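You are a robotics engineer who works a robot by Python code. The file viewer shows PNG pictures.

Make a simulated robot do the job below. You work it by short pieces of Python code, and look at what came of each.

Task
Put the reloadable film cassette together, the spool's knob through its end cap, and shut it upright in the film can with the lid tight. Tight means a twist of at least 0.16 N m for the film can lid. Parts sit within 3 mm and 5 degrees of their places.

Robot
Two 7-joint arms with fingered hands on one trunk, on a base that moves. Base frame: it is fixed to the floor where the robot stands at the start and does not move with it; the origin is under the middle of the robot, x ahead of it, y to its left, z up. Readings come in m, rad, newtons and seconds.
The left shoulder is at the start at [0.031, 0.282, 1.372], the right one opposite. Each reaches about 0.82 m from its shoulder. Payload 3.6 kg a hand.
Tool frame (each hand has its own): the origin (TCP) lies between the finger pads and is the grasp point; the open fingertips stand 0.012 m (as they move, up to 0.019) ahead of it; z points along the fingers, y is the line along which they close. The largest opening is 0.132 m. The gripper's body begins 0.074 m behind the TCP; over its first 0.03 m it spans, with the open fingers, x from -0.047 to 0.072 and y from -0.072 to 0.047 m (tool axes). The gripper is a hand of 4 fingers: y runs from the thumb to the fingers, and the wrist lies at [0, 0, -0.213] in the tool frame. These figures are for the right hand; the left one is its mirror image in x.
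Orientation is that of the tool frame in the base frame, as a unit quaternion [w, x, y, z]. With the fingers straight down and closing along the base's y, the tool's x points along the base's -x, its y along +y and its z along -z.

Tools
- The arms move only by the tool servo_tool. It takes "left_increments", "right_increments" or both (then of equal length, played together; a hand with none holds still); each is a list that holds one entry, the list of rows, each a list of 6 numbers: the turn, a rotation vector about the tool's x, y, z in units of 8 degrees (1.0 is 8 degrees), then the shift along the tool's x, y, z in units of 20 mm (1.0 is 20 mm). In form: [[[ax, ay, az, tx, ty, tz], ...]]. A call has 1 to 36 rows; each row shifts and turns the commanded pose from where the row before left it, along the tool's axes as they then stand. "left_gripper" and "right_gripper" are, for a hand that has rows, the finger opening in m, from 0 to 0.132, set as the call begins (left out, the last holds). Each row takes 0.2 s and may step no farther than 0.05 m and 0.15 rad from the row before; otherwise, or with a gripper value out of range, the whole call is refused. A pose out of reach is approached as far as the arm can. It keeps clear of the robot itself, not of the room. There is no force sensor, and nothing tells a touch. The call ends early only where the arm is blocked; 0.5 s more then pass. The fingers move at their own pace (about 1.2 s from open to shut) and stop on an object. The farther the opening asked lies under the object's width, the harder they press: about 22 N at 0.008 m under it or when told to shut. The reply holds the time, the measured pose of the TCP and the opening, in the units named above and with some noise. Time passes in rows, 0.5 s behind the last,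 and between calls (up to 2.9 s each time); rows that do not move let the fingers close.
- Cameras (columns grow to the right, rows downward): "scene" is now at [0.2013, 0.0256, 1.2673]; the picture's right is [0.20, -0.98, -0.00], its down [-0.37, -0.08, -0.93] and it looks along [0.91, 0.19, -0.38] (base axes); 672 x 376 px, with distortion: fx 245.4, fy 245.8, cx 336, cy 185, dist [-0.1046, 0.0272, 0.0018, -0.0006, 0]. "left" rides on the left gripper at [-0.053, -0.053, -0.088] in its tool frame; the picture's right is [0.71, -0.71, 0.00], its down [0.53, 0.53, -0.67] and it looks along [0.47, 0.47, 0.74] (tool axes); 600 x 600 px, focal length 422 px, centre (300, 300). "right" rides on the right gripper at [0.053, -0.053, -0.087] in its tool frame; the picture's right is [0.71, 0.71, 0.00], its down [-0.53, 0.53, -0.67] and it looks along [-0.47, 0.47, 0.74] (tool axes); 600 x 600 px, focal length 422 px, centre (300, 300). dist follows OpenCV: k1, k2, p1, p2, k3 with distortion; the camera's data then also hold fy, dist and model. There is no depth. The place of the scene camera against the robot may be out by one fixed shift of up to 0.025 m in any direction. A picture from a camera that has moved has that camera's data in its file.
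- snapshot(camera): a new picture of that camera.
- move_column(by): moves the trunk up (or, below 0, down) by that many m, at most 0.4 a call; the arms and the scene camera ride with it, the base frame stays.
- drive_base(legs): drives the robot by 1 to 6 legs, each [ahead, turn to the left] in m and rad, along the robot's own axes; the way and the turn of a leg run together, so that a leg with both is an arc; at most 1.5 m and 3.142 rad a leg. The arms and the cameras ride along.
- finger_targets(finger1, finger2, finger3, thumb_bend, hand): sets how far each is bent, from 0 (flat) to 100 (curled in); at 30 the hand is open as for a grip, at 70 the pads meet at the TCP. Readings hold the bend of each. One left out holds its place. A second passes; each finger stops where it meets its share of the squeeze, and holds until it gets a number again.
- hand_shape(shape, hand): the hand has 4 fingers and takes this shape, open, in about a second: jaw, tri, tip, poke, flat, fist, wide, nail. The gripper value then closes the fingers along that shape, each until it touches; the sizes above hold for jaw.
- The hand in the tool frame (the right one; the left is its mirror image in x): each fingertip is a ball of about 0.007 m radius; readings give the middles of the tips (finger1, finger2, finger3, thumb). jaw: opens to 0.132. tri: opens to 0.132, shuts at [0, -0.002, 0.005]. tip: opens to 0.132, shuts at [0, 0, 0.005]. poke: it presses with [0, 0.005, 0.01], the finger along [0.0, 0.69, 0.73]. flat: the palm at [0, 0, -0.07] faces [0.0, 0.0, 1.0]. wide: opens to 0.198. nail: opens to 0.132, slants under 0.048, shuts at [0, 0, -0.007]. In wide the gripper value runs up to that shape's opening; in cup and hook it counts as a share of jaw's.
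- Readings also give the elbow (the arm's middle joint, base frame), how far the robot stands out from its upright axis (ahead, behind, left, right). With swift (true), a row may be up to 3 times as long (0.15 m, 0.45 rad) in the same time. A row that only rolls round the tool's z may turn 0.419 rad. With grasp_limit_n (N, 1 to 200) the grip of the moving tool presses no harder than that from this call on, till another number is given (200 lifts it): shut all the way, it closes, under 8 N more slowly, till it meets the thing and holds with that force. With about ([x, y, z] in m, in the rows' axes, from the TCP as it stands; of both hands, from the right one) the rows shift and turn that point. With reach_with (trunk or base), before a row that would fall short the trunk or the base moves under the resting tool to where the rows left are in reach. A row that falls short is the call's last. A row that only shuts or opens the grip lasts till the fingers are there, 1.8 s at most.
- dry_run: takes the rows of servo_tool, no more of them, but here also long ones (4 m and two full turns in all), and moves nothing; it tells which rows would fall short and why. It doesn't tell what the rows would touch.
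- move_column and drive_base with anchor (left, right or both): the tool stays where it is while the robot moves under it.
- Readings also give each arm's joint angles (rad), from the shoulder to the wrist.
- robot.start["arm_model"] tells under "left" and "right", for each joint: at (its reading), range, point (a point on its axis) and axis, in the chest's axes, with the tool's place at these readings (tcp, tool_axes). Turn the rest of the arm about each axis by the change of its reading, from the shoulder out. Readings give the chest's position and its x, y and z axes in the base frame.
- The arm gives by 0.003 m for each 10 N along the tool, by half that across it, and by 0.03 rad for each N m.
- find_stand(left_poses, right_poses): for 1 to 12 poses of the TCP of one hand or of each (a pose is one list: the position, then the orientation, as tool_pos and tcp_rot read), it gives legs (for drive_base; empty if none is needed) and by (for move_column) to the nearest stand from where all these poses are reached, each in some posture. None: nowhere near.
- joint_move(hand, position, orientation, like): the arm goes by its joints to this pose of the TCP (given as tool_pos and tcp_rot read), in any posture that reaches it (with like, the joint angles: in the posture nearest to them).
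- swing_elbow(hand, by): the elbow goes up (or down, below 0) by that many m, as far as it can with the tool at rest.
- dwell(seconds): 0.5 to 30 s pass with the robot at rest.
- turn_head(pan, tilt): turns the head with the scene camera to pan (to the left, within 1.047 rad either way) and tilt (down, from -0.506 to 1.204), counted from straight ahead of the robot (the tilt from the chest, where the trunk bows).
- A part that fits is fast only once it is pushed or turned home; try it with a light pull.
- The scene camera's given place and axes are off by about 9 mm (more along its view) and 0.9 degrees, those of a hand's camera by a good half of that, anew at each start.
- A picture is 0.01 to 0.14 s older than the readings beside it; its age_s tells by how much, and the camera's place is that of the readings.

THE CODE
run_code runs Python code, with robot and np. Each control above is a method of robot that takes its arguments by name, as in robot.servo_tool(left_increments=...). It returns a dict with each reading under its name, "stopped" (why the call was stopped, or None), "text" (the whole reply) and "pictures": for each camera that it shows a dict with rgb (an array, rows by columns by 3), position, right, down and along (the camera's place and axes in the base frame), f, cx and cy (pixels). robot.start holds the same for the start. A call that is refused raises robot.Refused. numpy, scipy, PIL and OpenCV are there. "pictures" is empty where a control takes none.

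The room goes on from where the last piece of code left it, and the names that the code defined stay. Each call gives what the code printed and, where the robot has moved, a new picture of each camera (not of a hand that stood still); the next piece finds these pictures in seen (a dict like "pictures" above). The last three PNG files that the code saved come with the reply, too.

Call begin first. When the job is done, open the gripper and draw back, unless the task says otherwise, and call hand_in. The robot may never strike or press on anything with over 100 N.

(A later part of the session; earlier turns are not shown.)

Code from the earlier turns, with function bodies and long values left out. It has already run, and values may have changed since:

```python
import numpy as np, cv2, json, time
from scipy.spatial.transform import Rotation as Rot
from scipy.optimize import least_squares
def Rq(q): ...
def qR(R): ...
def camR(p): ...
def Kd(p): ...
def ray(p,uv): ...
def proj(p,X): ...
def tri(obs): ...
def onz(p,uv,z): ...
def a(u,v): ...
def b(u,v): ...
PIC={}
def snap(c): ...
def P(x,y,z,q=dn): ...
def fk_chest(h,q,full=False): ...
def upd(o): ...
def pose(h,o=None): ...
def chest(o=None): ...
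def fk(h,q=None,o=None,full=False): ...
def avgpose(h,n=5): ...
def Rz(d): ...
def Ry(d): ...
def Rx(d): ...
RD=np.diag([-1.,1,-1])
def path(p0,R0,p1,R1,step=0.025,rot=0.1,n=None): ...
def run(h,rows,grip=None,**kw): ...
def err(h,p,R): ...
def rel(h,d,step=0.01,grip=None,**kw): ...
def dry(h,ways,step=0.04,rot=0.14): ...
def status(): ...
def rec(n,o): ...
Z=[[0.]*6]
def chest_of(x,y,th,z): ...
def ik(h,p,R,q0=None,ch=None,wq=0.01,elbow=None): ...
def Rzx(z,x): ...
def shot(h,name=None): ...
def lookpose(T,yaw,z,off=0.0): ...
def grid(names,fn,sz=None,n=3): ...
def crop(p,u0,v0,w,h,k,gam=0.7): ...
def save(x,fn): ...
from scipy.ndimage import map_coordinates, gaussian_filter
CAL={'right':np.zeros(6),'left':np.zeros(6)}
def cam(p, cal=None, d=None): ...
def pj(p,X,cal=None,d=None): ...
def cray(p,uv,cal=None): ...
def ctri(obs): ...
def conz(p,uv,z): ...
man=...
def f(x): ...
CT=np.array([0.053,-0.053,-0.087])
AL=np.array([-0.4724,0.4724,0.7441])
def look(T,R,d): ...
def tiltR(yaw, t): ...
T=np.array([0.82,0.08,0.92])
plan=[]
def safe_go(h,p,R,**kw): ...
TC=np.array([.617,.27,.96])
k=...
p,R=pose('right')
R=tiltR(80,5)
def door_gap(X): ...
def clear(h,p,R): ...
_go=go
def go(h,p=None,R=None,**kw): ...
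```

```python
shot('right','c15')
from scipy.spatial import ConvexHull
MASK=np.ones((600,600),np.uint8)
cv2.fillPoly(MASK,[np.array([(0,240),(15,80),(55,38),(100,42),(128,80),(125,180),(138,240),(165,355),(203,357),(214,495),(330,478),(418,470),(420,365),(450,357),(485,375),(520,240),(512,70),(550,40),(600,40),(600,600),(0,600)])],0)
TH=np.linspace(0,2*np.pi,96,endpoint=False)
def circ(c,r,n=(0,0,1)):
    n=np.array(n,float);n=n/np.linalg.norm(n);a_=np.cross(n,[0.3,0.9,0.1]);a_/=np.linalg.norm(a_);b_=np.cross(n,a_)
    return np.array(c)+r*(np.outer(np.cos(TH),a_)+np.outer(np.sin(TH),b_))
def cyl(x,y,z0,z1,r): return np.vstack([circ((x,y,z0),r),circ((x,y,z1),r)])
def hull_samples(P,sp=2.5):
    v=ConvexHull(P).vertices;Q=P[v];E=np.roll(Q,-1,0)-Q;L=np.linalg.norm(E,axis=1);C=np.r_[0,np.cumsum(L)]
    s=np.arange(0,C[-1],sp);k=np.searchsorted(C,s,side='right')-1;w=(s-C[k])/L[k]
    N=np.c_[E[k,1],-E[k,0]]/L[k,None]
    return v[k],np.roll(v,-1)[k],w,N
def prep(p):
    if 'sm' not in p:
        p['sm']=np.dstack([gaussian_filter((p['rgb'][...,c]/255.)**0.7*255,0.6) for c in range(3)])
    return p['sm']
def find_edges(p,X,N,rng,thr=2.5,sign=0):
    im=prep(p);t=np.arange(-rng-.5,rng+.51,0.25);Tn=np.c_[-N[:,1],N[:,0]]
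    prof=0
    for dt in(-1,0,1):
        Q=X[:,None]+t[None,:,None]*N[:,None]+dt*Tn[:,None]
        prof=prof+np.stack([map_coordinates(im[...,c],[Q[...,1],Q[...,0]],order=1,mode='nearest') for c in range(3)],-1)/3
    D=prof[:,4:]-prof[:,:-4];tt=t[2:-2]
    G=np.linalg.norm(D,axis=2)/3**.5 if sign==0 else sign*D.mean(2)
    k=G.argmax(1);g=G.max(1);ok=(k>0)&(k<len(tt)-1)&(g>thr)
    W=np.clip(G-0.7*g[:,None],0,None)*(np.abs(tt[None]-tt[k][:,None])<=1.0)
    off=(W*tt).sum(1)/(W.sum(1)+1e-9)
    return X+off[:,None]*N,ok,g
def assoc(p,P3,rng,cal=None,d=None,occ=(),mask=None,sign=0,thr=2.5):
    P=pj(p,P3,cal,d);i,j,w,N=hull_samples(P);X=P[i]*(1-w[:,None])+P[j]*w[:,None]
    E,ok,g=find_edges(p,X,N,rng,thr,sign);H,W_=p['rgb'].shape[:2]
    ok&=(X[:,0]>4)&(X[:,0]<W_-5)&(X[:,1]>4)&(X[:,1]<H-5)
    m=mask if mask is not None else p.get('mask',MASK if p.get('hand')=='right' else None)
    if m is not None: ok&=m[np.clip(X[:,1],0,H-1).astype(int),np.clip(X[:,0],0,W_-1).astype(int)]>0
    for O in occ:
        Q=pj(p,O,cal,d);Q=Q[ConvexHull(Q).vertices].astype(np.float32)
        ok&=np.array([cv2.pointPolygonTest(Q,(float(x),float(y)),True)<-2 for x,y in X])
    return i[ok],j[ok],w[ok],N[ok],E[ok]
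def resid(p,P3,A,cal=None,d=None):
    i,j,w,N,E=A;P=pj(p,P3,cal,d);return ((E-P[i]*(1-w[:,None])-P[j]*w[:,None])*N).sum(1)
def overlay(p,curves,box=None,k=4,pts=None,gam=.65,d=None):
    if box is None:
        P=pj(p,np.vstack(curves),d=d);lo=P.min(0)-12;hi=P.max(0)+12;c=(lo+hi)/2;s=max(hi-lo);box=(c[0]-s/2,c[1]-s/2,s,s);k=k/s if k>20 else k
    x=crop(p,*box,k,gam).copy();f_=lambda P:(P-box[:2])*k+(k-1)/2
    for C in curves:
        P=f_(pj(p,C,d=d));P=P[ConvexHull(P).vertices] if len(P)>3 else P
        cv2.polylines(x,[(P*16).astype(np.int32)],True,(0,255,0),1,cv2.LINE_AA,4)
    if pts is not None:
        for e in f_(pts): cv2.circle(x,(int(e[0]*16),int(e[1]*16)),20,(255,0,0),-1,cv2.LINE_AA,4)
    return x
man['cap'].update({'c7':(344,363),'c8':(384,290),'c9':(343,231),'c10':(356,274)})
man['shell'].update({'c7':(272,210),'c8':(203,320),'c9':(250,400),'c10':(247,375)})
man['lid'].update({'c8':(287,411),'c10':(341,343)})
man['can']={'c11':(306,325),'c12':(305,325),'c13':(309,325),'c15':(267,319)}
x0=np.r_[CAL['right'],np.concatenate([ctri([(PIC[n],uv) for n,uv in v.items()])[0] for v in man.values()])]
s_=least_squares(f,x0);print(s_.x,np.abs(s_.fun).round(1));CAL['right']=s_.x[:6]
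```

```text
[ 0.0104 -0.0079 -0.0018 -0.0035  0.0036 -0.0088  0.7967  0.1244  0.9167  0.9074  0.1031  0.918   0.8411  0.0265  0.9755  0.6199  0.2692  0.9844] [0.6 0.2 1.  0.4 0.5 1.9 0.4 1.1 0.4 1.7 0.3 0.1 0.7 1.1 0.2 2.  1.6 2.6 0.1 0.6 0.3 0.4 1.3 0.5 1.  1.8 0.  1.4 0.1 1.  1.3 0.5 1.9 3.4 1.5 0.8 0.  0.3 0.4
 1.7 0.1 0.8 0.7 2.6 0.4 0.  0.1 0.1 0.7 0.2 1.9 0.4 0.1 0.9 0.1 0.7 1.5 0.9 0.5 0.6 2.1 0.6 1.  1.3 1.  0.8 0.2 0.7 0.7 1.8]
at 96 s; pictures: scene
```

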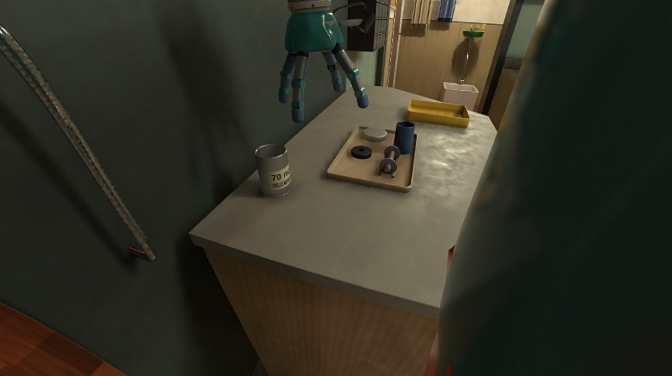

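```python
par=dict(zt=0.904,zc=0.900,capx=.7967,capy=.1244,capz=.9167,capr=.022,holer=.006,lidx=.9074,lidy=.1031,lidz=.918,lidr=.030,
 shx=.8411,shy=.0265,shz=.9755,shr=.020,shri=.018,canx=.6199,cany=.2692,canz=.9844,canr=.028,
 spx=.753,spy=.05,spa=-0.09,spz=.921,spl=.06,spr=.017,spt=.003,spc=.006,spk=.016)
A_,_=ctri([(PIC['c1'],(268,308)),(PIC['c3'],(257,247)),(PIC['c4'],(299,225)),(PIC['c5'],(349,234))]);B_,_2=ctri([(PIC['c1'],(185,297)),(PIC['c3'],(258,156)),(PIC['c4'],(379,165)),(PIC['c5'],(441,240))])
print(A_,_,B_,_2)
par.update(spx=A_[0],spy=A_[1],spz=A_[2],spa=np.arctan2(A_[1]-B_[1],A_[0]-B_[0]),spl=np.linalg.norm(A_-B_)+.002)
def spool(b,ax,q):
    # b: centre of the flat end, ax: towards the knob
    c=lambda s,r:circ(b+ax*s,r,ax)
    return dict(f0=np.vstack([c(0,q['spr']),c(q['spt'],q['spr'])]),f1=np.vstack([c(q['spl']-q['spt'],q['spr']),c(q['spl'],q['spr'])]),
       core=np.vstack([c(q['spt'],q['spc']),c(q['spl']+q['spk'],q['spc'])]))
def model(q):
    m=dict(cap=cyl(q['capx'],q['capy'],q['zt'],q['capz'],q['capr']),hole=circ((q['capx'],q['capy'],q['capz']),q['holer']),
      lid=cyl(q['lidx'],q['lidy'],q['zt'],q['lidz'],q['lidr']),sh=cyl(q['shx'],q['shy'],q['zt'],q['shz'],q['shr']),shi=circ((q['shx'],q['shy'],q['shz']),q['shri']),
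      can=cyl(q['canx'],q['cany'],q['zc'],q['canz'],q['canr']))
    m.update(spool(np.array([q['spx'],q['spy'],q['spz']]),-np.array([np.cos(q['spa']),np.sin(q['spa']),0]),q));return m
m=model(par)
grid([overlay(PIC[n],[v for k,v in m.items() if k!='can'],(130,100,380,380),1.6) for n in ['c1','c3','c4','c5','c7','c8']],'a.png')
grid([overlay(PIC[n],[m['can']],None,500)[:498,:498] for n in ['c11','c12','c13','c14']],'b.png',n=2)
```

```text
[0.7839 0.0507 0.9261] [1.6 2.4 1.6 0.5] [0.7218 0.0556 0.9251] [0.6 1.4 1.4 0.6]
at 96 s; pictures: a.png, b.png
```

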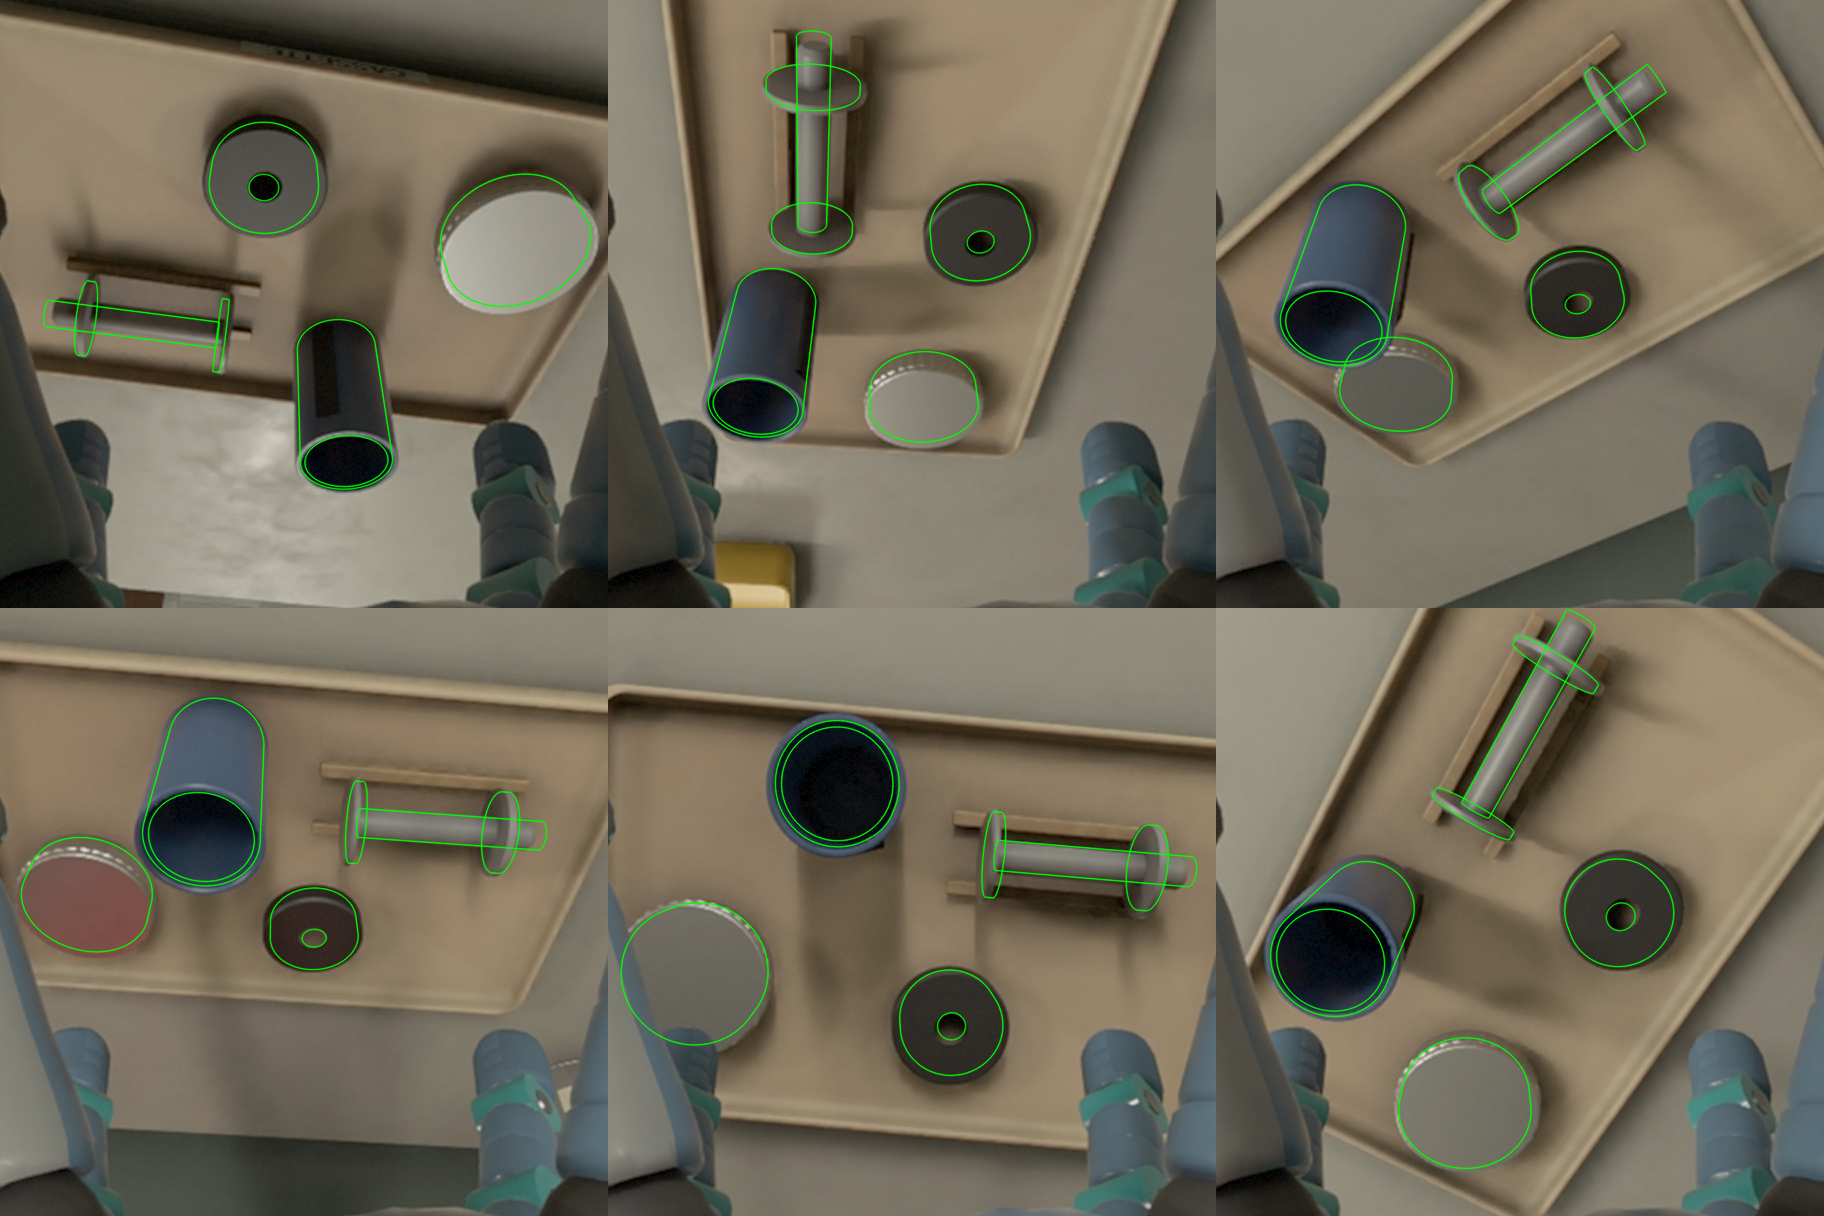

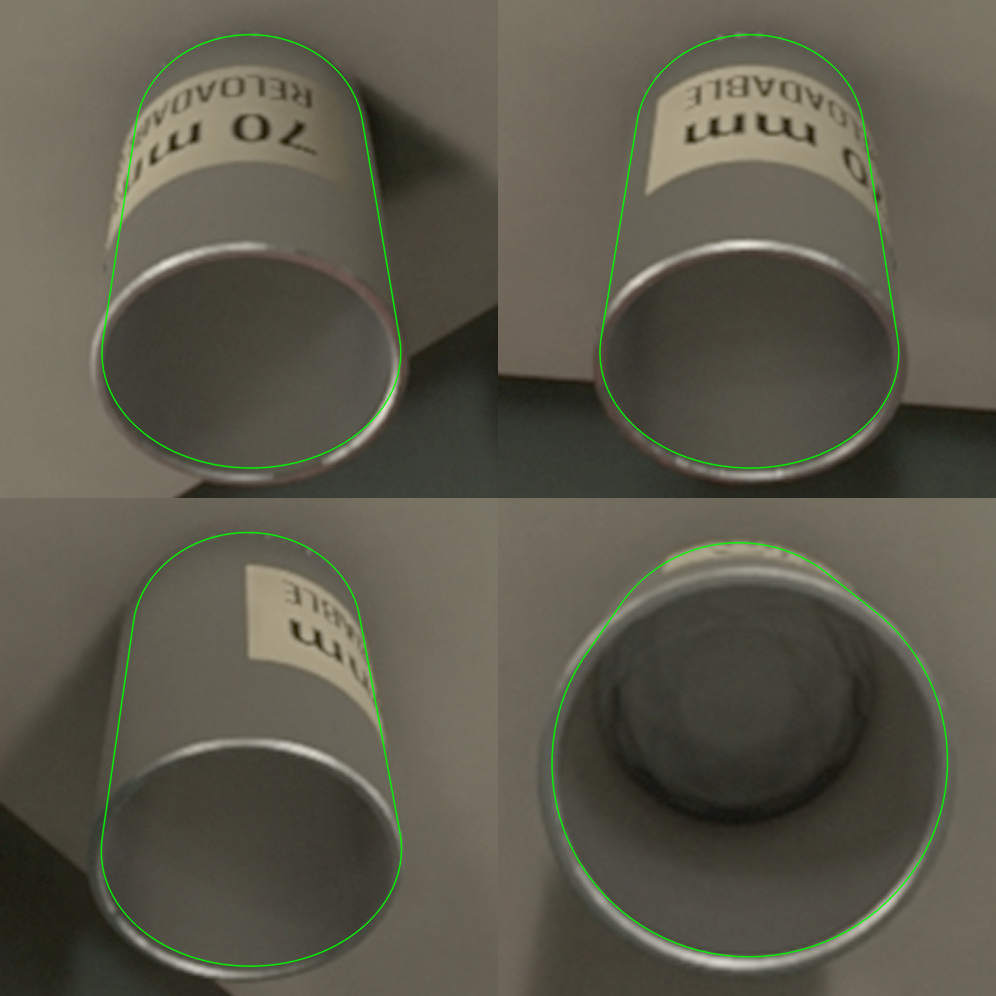

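```python
par.update(capr=.0242,holer=.0068,lidr=.032,shr=.022,shri=.0192,canr=.0295,spk=.013,spr=.018,canz=.9855)
tn=['c0','c1','c2','c3','c4','c5','c6','c7','c8','c9','c10'];cn=['c11','c12','c13','c15']
keys=[k for k in par if not k.startswith('can') and k!='zc']
OCC={'cap':['sh'],'hole':['sh'],'lid':['sh'],'sh':[],'shi':[],'f0':['sh','core'],'f1':['core','sh'],'core':['f0','f1','sh']}
def bundle(rngs,sig=(0.002,0.0007)):
    global DV
    for rng in rngs:
        m=model(par);AS=[]
        for vi,n in enumerate(tn):
            for k in OCC:
                A=assoc(PIC[n],m[k],rng,d=DV[vi],occ=[m[o] for o in OCC[k]])
                if len(A[0])>5: AS.append((vi,k,A))
        def f(x):
            q=dict(par);q.update(zip(keys,x[:len(keys)]));m=model(q);cal=x[len(keys):len(keys)+6];D=x[len(keys)+6:].reshape(-1,6)
            r_=[resid(PIC[tn[vi]],m[k],A,cal,D[vi]) for vi,k,A in AS]
            r_=np.concatenate(r_);r_=np.sign(r_)*np.sqrt(0.25*np.log1p(r_**2/0.25))
            return np.r_[r_,(D/([sig[0]]*3+[sig[1]]*3)).ravel()*.5,cal[:3]/.02,cal[3:]/.01]
        x0=np.r_[[par[k] for k in keys],CAL['right'],DV.ravel()]
        s_=least_squares(f,x0,x_scale=1e-3,max_nfev=8);x=s_.x
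        par.update(zip(keys,x[:len(keys)]));CAL['right']=x[len(keys):len(keys)+6];DV=x[len(keys)+6:].reshape(-1,6)
        print(rng,np.sqrt(np.mean(s_.fun**2)),CAL['right'])
DV=np.zeros((len(tn),6))
t0=time.time();bundle([4,3,2,1.5]);print(time.time()-t0)
print({k:round(float(v),4) for k,v in par.items()});print(DV*1000)
for n in tn: print(n,((PIC[n]['tcp']+PIC[n]['R']@CT-PIC[n]['position'])*1000).round(1))
m=model(par)
grid([overlay(PIC[n],[v for k,v in m.items() if k!='can'],(130,100,380,380),1.6,d=DV[tn.index(n)]) for n in ['c1','c3','c4','c5','c7','c8']],'a.png')
```

```text
4 0.4775321302300558 [ 0.003  -0.0066 -0.0028 -0.0036  0.0026 -0.0069]
3 0.3783968071575551 [ 0.005  -0.0057 -0.0038 -0.0038  0.0029 -0.0057]
2 0.3418799029298127 [ 0.0053 -0.006  -0.0036 -0.0038  0.003  -0.0059]
1.5 0.31489057762218964 [ 0.0057 -0.0063 -0.003  -0.0037  0.003  -0.006 ]
87.39445352554321
{'zt': 0.9079, 'zc': 0.9, 'capx': 0.7971, 'capy': 0.1244, 'capz': 0.9181, 'capr': 0.0249, 'holer': 0.0068, 'lidx': 0.9053, 'lidy': 0.1031, 'lidz': 0.9227, 'lidr': 0.0323, 'shx': 0.8408, 'shy': 0.0276, 'shz': 0.978, 'shr': 0.0219, 'shri': 0.0196, 'canx': 0.6199, 'cany': 0.2692, 'canz': 0.9855, 'canr': 0.0295, 'spx': 0.7864, 'spy': 0.0514, 'spa': -0.0846, 'spz': 0.9267, 'spl': 0.0647, 'spr': 0.0182, 'spt': 0.0029, 'spc': 0.0064, 'spk': 0.0127}
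[[ 0.7285 -1.3129 -2.8403 -0.6811 -1.4594 -0.1854]
 [-0.4146 -0.2486  0.6412 -0.5147 -0.1151 -0.1474]
 [ 1.7436  2.0459 -0.5659  0.3515  0.8047 -0.7024]
 [ 2.0099  0.6857 -0.8394  0.2683  0.0329 -0.4302]
 [ 1.5398 -0.1532  1.7965  0.8886 -0.2224  1.348 ]
 [ 1.6582 -1.6843 -0.0717 -0.5644 -0.519   0.6063]
 [ 2.0857 -0.8398  1.1757 -0.5621  0.5206  0.1207]
 [-1.4656  1.2029  0.9551  0.2093 -0.2114 -1.4444]
 [-1.335  -0.271  -0.3303  1.0647  0.1813  0.7861]
 [ 0.5268  0.2901 -1.4781 -0.4593  0.7183 -0.3227]
 [ 0.3857  0.0073  1.2413  0.0149  0.2873  0.3769]]
c0 [-0.2  0.4 -0.2]
c1 [-1.5 -1.8 -0.6]
c2 [ 0.2  0.7 -0.9]
c3 [ 0.5 -0.5 -1.1]
c4 [2.  0.9 0.1]
c5 [-1.9 -0.7  0.5]
c6 [-2.7  0.1 -0.1]
c7 [-1.1 -0.1 -2.9]
c8 [ 1.4  0.1 -0.2]
c9 [-0.8 -0.2 -2.3]
c10 [-0.5 -0.2 -1.1]
at 96 s; pictures: a.png
```

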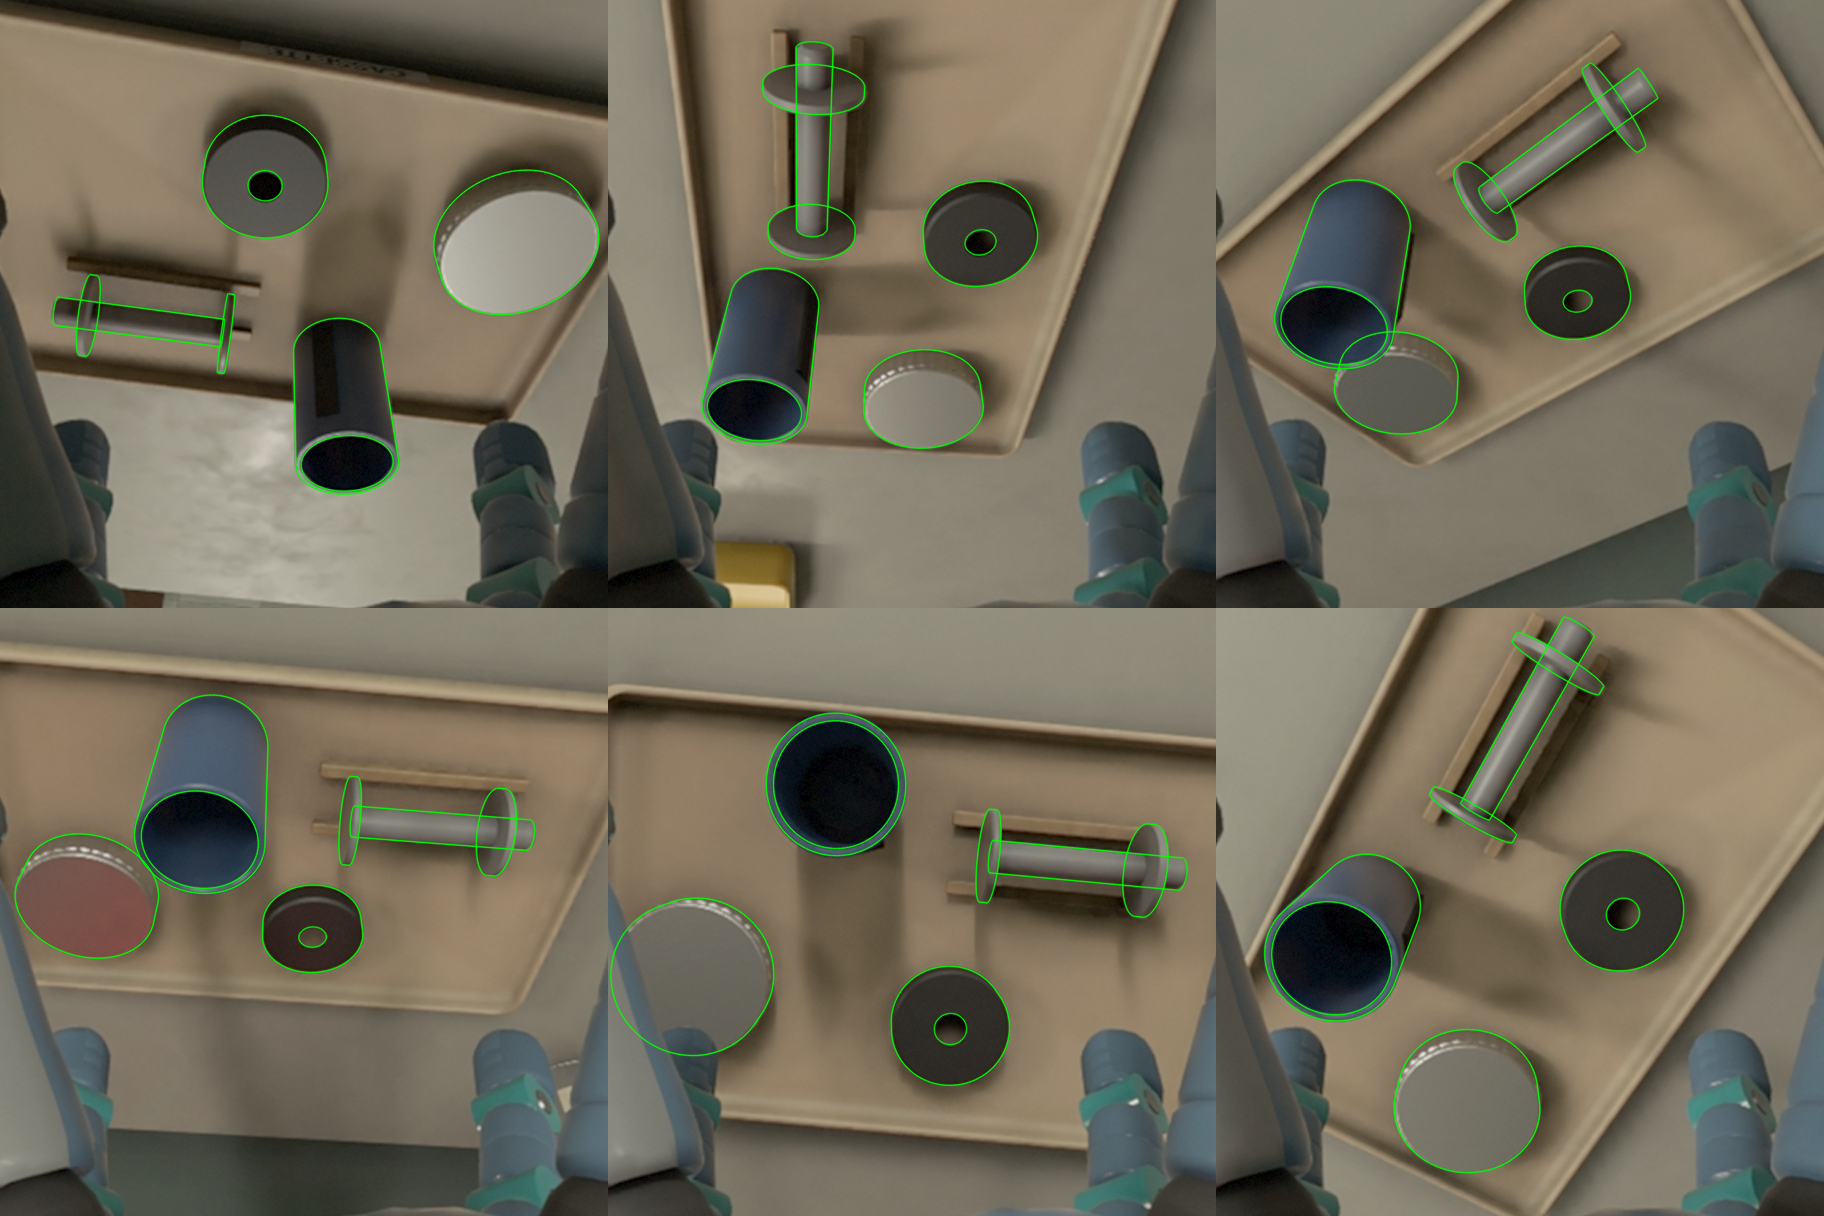

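```python
safe_go('right',(0.72,0.0,1.09),Rz(20)@RD)
safe_go('right',(0.74,-0.10,1.03),Rz(-20)@RD)
FP={}
for w in(0.09,0.065,0.05,0.034,0.02,0.012):
    run('right',Z*3,grip=w);FP[w]=shot('right')
def tool_cam(h):
    # nominal camera in the tool frame, as a picture dict
    s=1 if h=='right' else -1
    rt=np.array([.7071,.7071,0]) if h=='right' else np.array([.7071,-.7071,0])
    al=np.array([-0.4726*s,0.4720,0.7442]);al/=np.linalg.norm(al);dn=np.cross(al,rt);dn/=np.linalg.norm(dn);rt=np.cross(dn,al)
    return dict(position=np.array([.0531*s,-.0533,-.0874]),right=rt,down=dn,along=al,f=422.4,cx=300.,cy=300.,hand=h)
def intool(p):
    q=tool_cam(p['hand']);q['rgb']=p['rgb'];return q
def sphere(c,r,p):
    o=cam(p)[1];v=np.array(c)-o;d=np.linalg.norm(v);return circ(np.array(c)-v/d*r*r/d,r*np.sqrt(1-r*r/d/d),v)
ims=[]
for w,p in FP.items():
    t=intool(p);print(w,p['tips'].tolist())
    ims.append(overlay(t,[sphere(c,.007,t) for c in p['tips']],(60,100,480,480),1.25))
grid(ims,'a.png')
```

```text
right at [ 0.7192 -0.001   1.0899] err mm [0.8 1.  0.1] deg [-0.36  0.05 -0.04] w 0.1319
right at [ 0.7398 -0.1013  1.0302] err mm [ 0.2  1.3 -0.2] deg [ 0.45 -0.08  0.04] w 0.1319
0.09 [[0.0508, -0.0006, 0.0057], [0.0004, 0.0509, 0.0058], [-0.051, -0.0001, 0.0046], [0.0001, -0.0516, 0.0054]]
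0.065 [[0.0392, 0.0001, 0.005], [0.0002, 0.0394, 0.0056], [-0.0388, 0.0001, 0.0054], [0.0004, -0.0391, 0.005]]
0.05 [[0.0312, 0.0002, 0.0046], [0.0002, 0.0317, 0.0051], [-0.0306, -0.0004, 0.0053], [0.0002, -0.0319, 0.0049]]
0.034 [[0.0234, -0.0001, 0.005], [0.0007, 0.024, 0.0056], [-0.0248, 0.0003, 0.0057], [0.0005, -0.0231, 0.0044]]
0.02 [[0.017, -0.0001, 0.0054], [-0.0003, 0.016, 0.005], [-0.017, -0.0009, 0.0047], [0.0, -0.0166, 0.0049]]
0.012 [[0.0129, 0.0004, 0.0049], [-0.0004, 0.0121, 0.0041], [-0.0119, -0.0005, 0.0054], [-0.0003, -0.0123, 0.0053]]
at 114 s; pictures: scene, right, a.png
```

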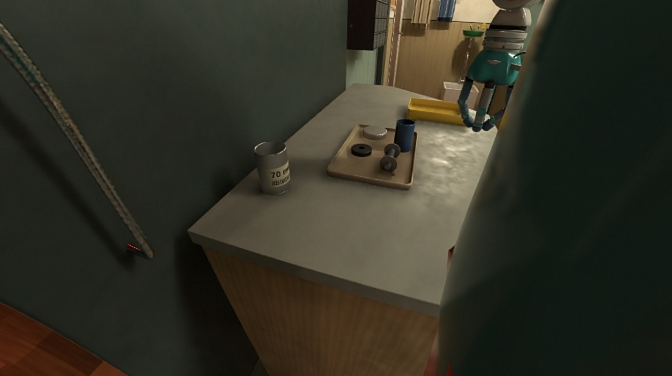

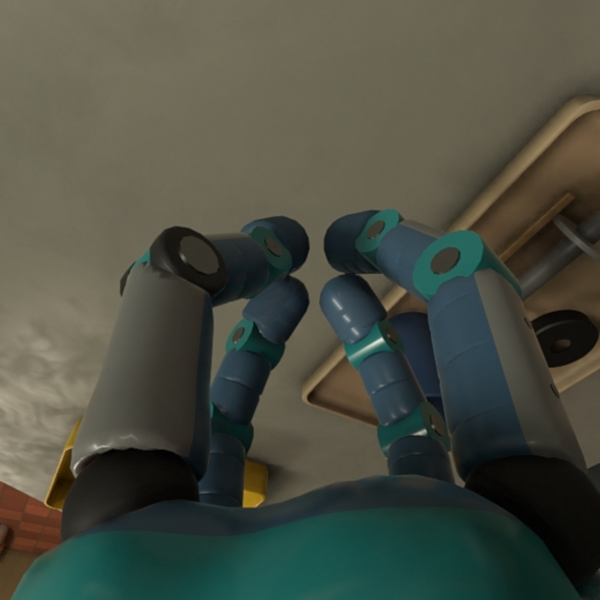

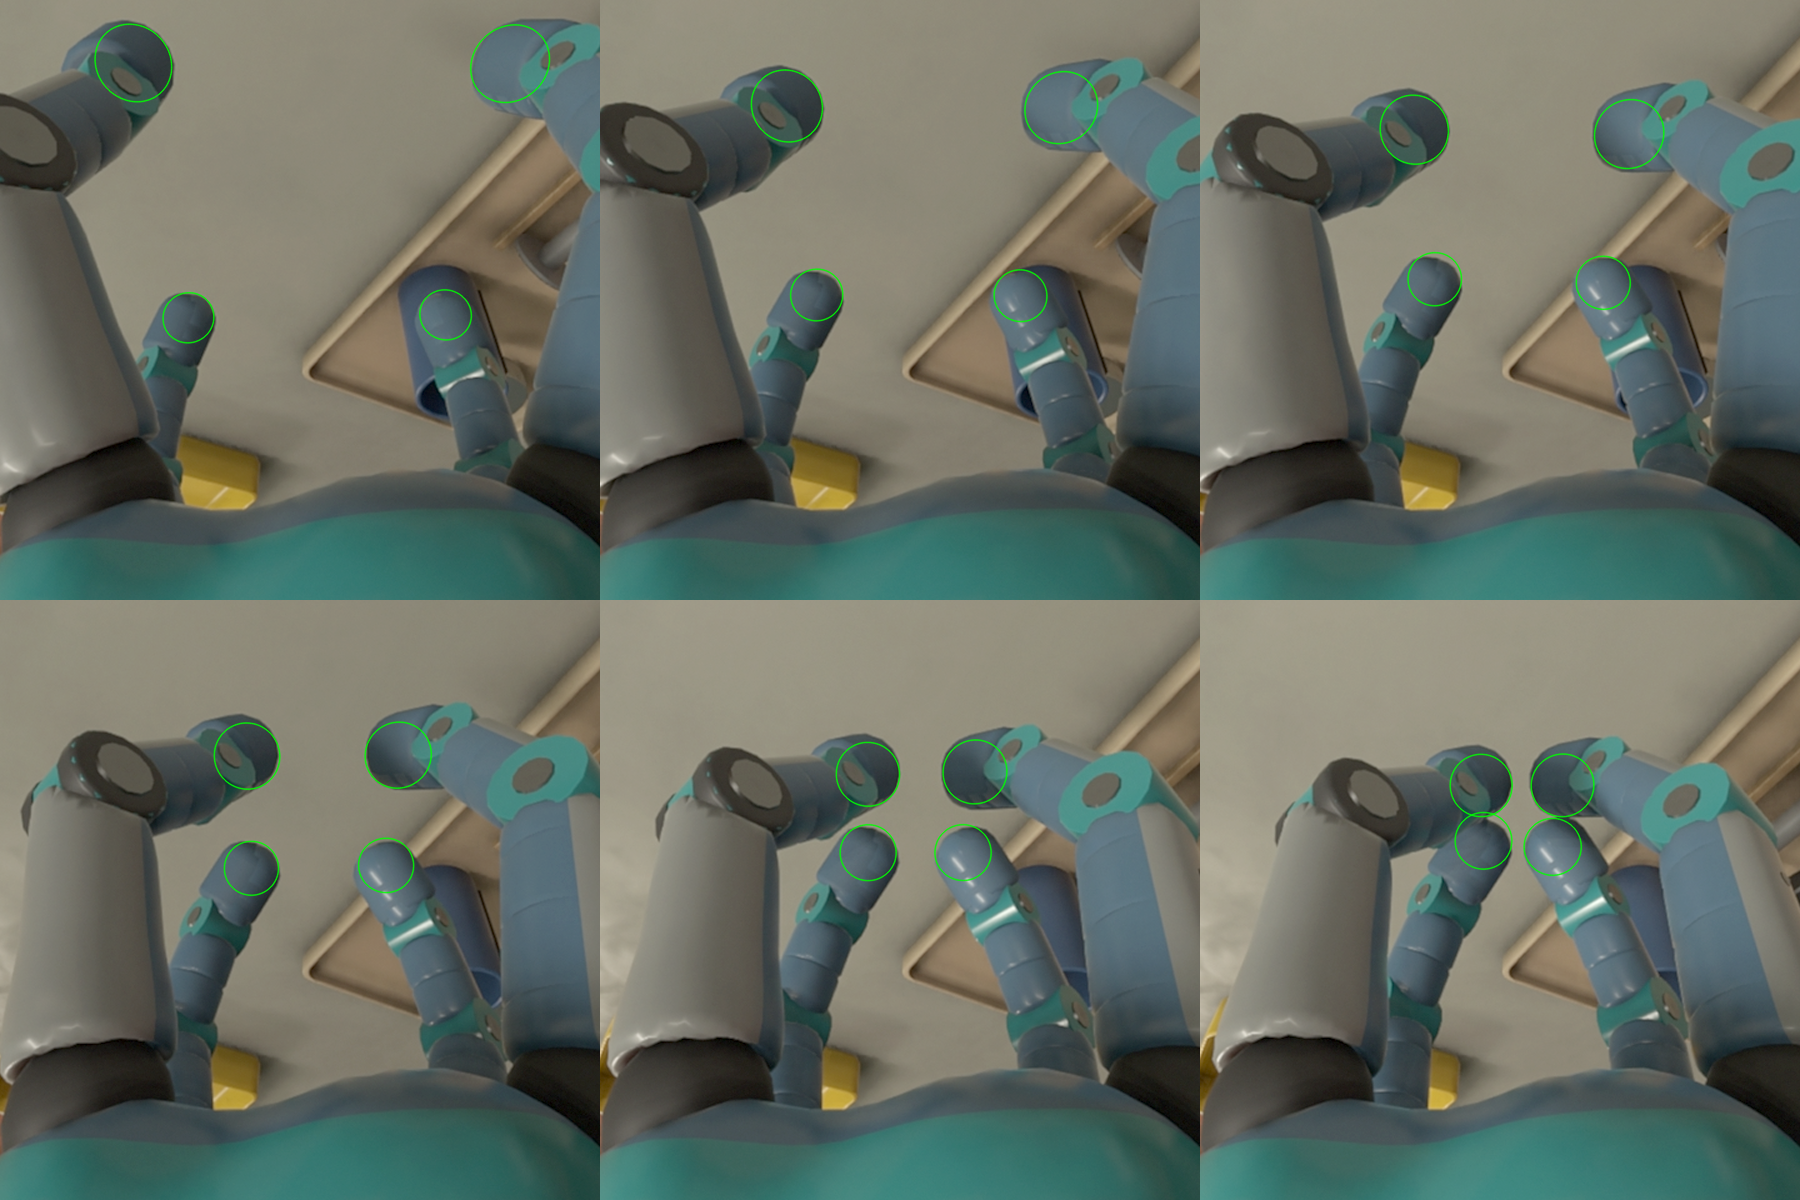

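```python
t=tool_cam('right')
def ony(uv,y):
    o,v=cray(t,uv);return o+v*(y-o[1])/v[1]
g=lambda u,v,i:(60+(u-600*(i%3))/1.25,100+(v-600*(i//3))/1.25)
for w,d,p_ in [(.012,(377,229),(444,260)),(.02,g(1013,752,4),g(1101,790,4)),(.034,g(441,728,3),g(534,775,3)),(.05,g(1672,108,2),g(1772,162,2)),(.132,(556,110),(569,215))]:
    print(w,'dip',ony(d,-.007),'pip',ony(p_,-.008))
# the can and the counter's height
def fit(pics,fn,x0,rngs=(3,2,1.5),occ=None,prior=None,sign=None,v=True,thr=2.5):
    x=np.array(x0,float)
    for rng in rngs:
        m=fn(x);AS=[]
        for p in pics:
            for k in m:
                if k[0]=='_': continue
                A=assoc(p,m[k],rng,occ=[m[o] for o in (occ or {}).get(k,[])],sign=(sign or {}).get(k,0),thr=thr)
                if len(A[0])>3: AS.append((p,k,A))
        def f(x):
            m=fn(x);r_=np.concatenate([resid(p,m[k],A) for p,k,A in AS]);s2=(rng/4)**2
            r_=np.sign(r_)*np.sqrt(s2*np.log1p(r_**2/s2))
            return r_ if prior is None else np.r_[r_,(x-np.array(x0))/np.array(prior)*.5]
        s_=least_squares(f,x,x_scale=1e-3,max_nfev=15);x=s_.x
    m=fn(x);r_=np.concatenate([resid(p,m[k],A) for p,k,A in AS])
    if v: print('fit',x,'n',len(r_),'med|r| %.2f'%np.median(abs(r_)),'inl %.2f'%np.mean(abs(r_)<.7))
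    return x
fn=lambda x:dict(o=cyl(x[0],x[1],x[3],x[2],x[4]),i=circ((x[0],x[1],x[2]),x[5]))
xc=fit([PIC[n] for n in ['c11','c12','c13','c14','c15']],fn,[.6199,.2692,.987,.904,.030,.0278],thr=1.5)
grid([overlay(PIC[n],list(fn(xc).values()),None,600)[:598,:598] for n in ['c11','c12','c13','c14']],'b.png',n=2)
save(crop(PIC['c14'],245,232,135,135,7,.5),'a.png')
```

```text
0.012 dip [ 0.0263 -0.007  -0.0086] pip [ 0.0381 -0.008  -0.0331]
0.02 dip [ 0.03   -0.007  -0.0096] pip [ 0.0412 -0.008  -0.0338]
0.034 dip [ 0.0364 -0.007  -0.0089] pip [ 0.0457 -0.008  -0.035 ]
0.05 dip [ 0.0425 -0.007  -0.0099] pip [ 0.0503 -0.008  -0.0368]
0.132 dip [ 0.0663 -0.007  -0.0137] pip [ 0.0567 -0.008  -0.0402]
fit [0.6196 0.2691 0.9883 0.9028 0.0285 0.0276] n 965 med|r| 0.52 inl 0.64
at 114 s; pictures: b.png, a.png
```

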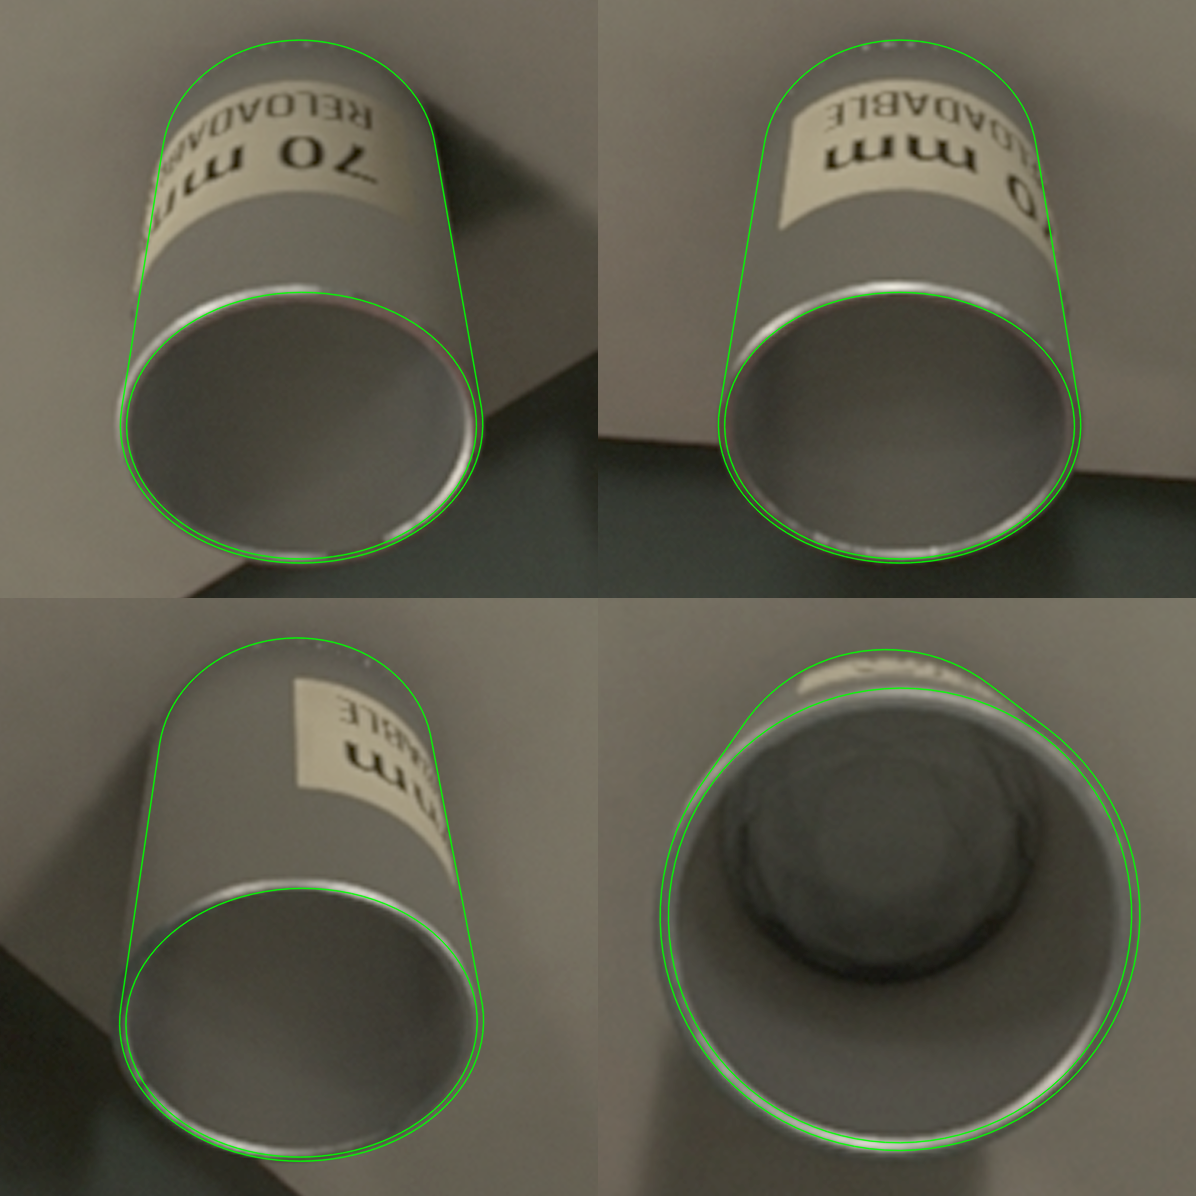

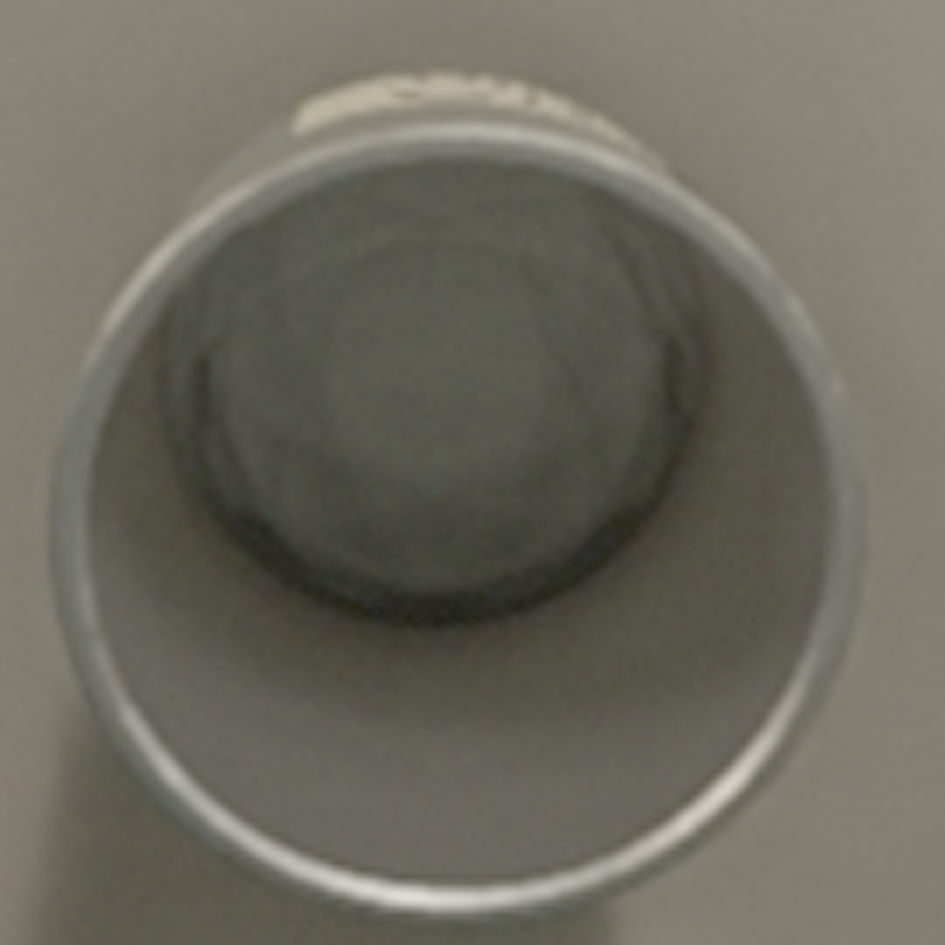

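```python
FW=[0,.012,.02,.034,.05,.132]
def finger_pts(w):
    dip=(np.interp(w,FW,[.021,.0263,.030,.0364,.0425,.0663]),np.interp(w,FW,[-.0085,-.0087,-.009,-.0093,-.0099,-.0137]))
    pip=(np.interp(w,FW,[.034,.0381,.0412,.0457,.0503,.0567]),np.interp(w,FW,[-.0325,-.0331,-.0338,-.035,-.0368,-.0402]))
    ch=np.array([(w/2+.0066,.005),dip,pip,(.034,-.076)]);s=np.linspace(0,3,46)
    rr=np.interp(s,range(4),ch[:,0]);zz=np.interp(s,range(4),ch[:,1]);rad=np.interp(s,range(4),[.007,.008,.009,.0095])
    return np.vstack([np.c_[rr*c,rr*s_,zz] for c,s_ in[(1,0),(0,1),(-1,0),(0,-1)]]),np.tile(rad,4)
def dcyl(P,b,ax,s0,s1,r):
    s=(P-b)@ax;rho=np.linalg.norm(P-b-np.outer(s,ax),axis=1)
    a_=np.maximum(s0-s,s-s1);c=rho-r
    return np.where((a_>0)&(c>0),np.hypot(a_,c),np.maximum(a_,c))
SB=np.array([par['spx'],par['spy'],par['spz']]);SA=-np.array([np.cos(par['spa']),np.sin(par['spa']),0]);SY=-45+np.rad2deg(par['spa'])
for phi in(15,20,25,30):
  for s in(.026,.029,.032):
    R=tiltR(SY,-phi);p=SB+SA*s-R@[0,0,.005]
    out=[]
    for w in(.023,.036):
        F,rad=finger_pts(w);mn=[]
        for back in np.arange(0,.04,.004):
            P=(F-[0,0,back])@R.T+p
            mn.append([(dcyl(P,SB,SA,0,.003,.018)-rad).min(),(dcyl(P,SB,SA,.0617,.0647,.018)-rad).min(),(dcyl(P,np.array([par['shx'],par['shy'],0]),np.array([0,0,1.]),.9,.978,.022)-rad).min()])
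        P=F@R.T+p;stand=((P-SB)@SA-rad).min()
        out+=[np.array(mn[0] if w<.03 else np.min(mn,0))*1000,round(stand*1000,1),round(((P[:,2]-rad).min()-.912)*1000,1)]
    print(phi,s,*[np.round(x,1) for x in out])
```

```text
15 0.026 [ 0.9  3.5 33.5] -1.7 4.3 [-1.3  3.3 31. ] -4.2 3.2
15 0.029 [ 3.7  1.3 36.4] 1.3 4.3 [ 1.4  1.4 34. ] -1.2 3.2
15 0.032 [ 6.5 -0.8 39.4] 4.3 4.3 [ 4.2 -0.4 37. ] 1.8 3.2
20 0.026 [ 2.1  2.1 36.3] 2.0 3.3 [-0.5  2.5 32.9] -1.8 1.7
20 0.029 [ 5.   0.2 39.3] 5.0 3.3 [ 2.3  0.7 35.9] 1.2 1.7
20 0.032 [ 7.9 -1.7 42.3] 8.0 3.3 [ 5.2 -1.2 38.9] 4.2 1.7
25 0.026 [ 3.3  0.9 38.2] 3.8 2.2 [ 0.3  1.4 34.9] 0.3 0.3
25 0.029 [ 6.2 -0.8 41.2] 6.8 2.2 [ 3.2 -0.4 37.9] 3.3 0.3
25 0.032 [ 9.1 -2.3 44.2] 9.8 2.2 [ 6.2 -2.1 40.9] 6.3 0.3
30 0.026 [ 4.4 -0.1 40.2] 5.8 1.3 [ 1.1  0.1 37.1] 2.4 -1.0
30 0.029 [ 7.3 -1.5 43.2] 8.8 1.3 [ 4.  -1.5 40.1] 5.4 -1.0
30 0.032 [10.3 -2.8 46.2] 11.8 1.3 [ 7.  -3.2 43.1] 8.4 -1.0
at 114 s; pictures: none, as the robot has not moved
```

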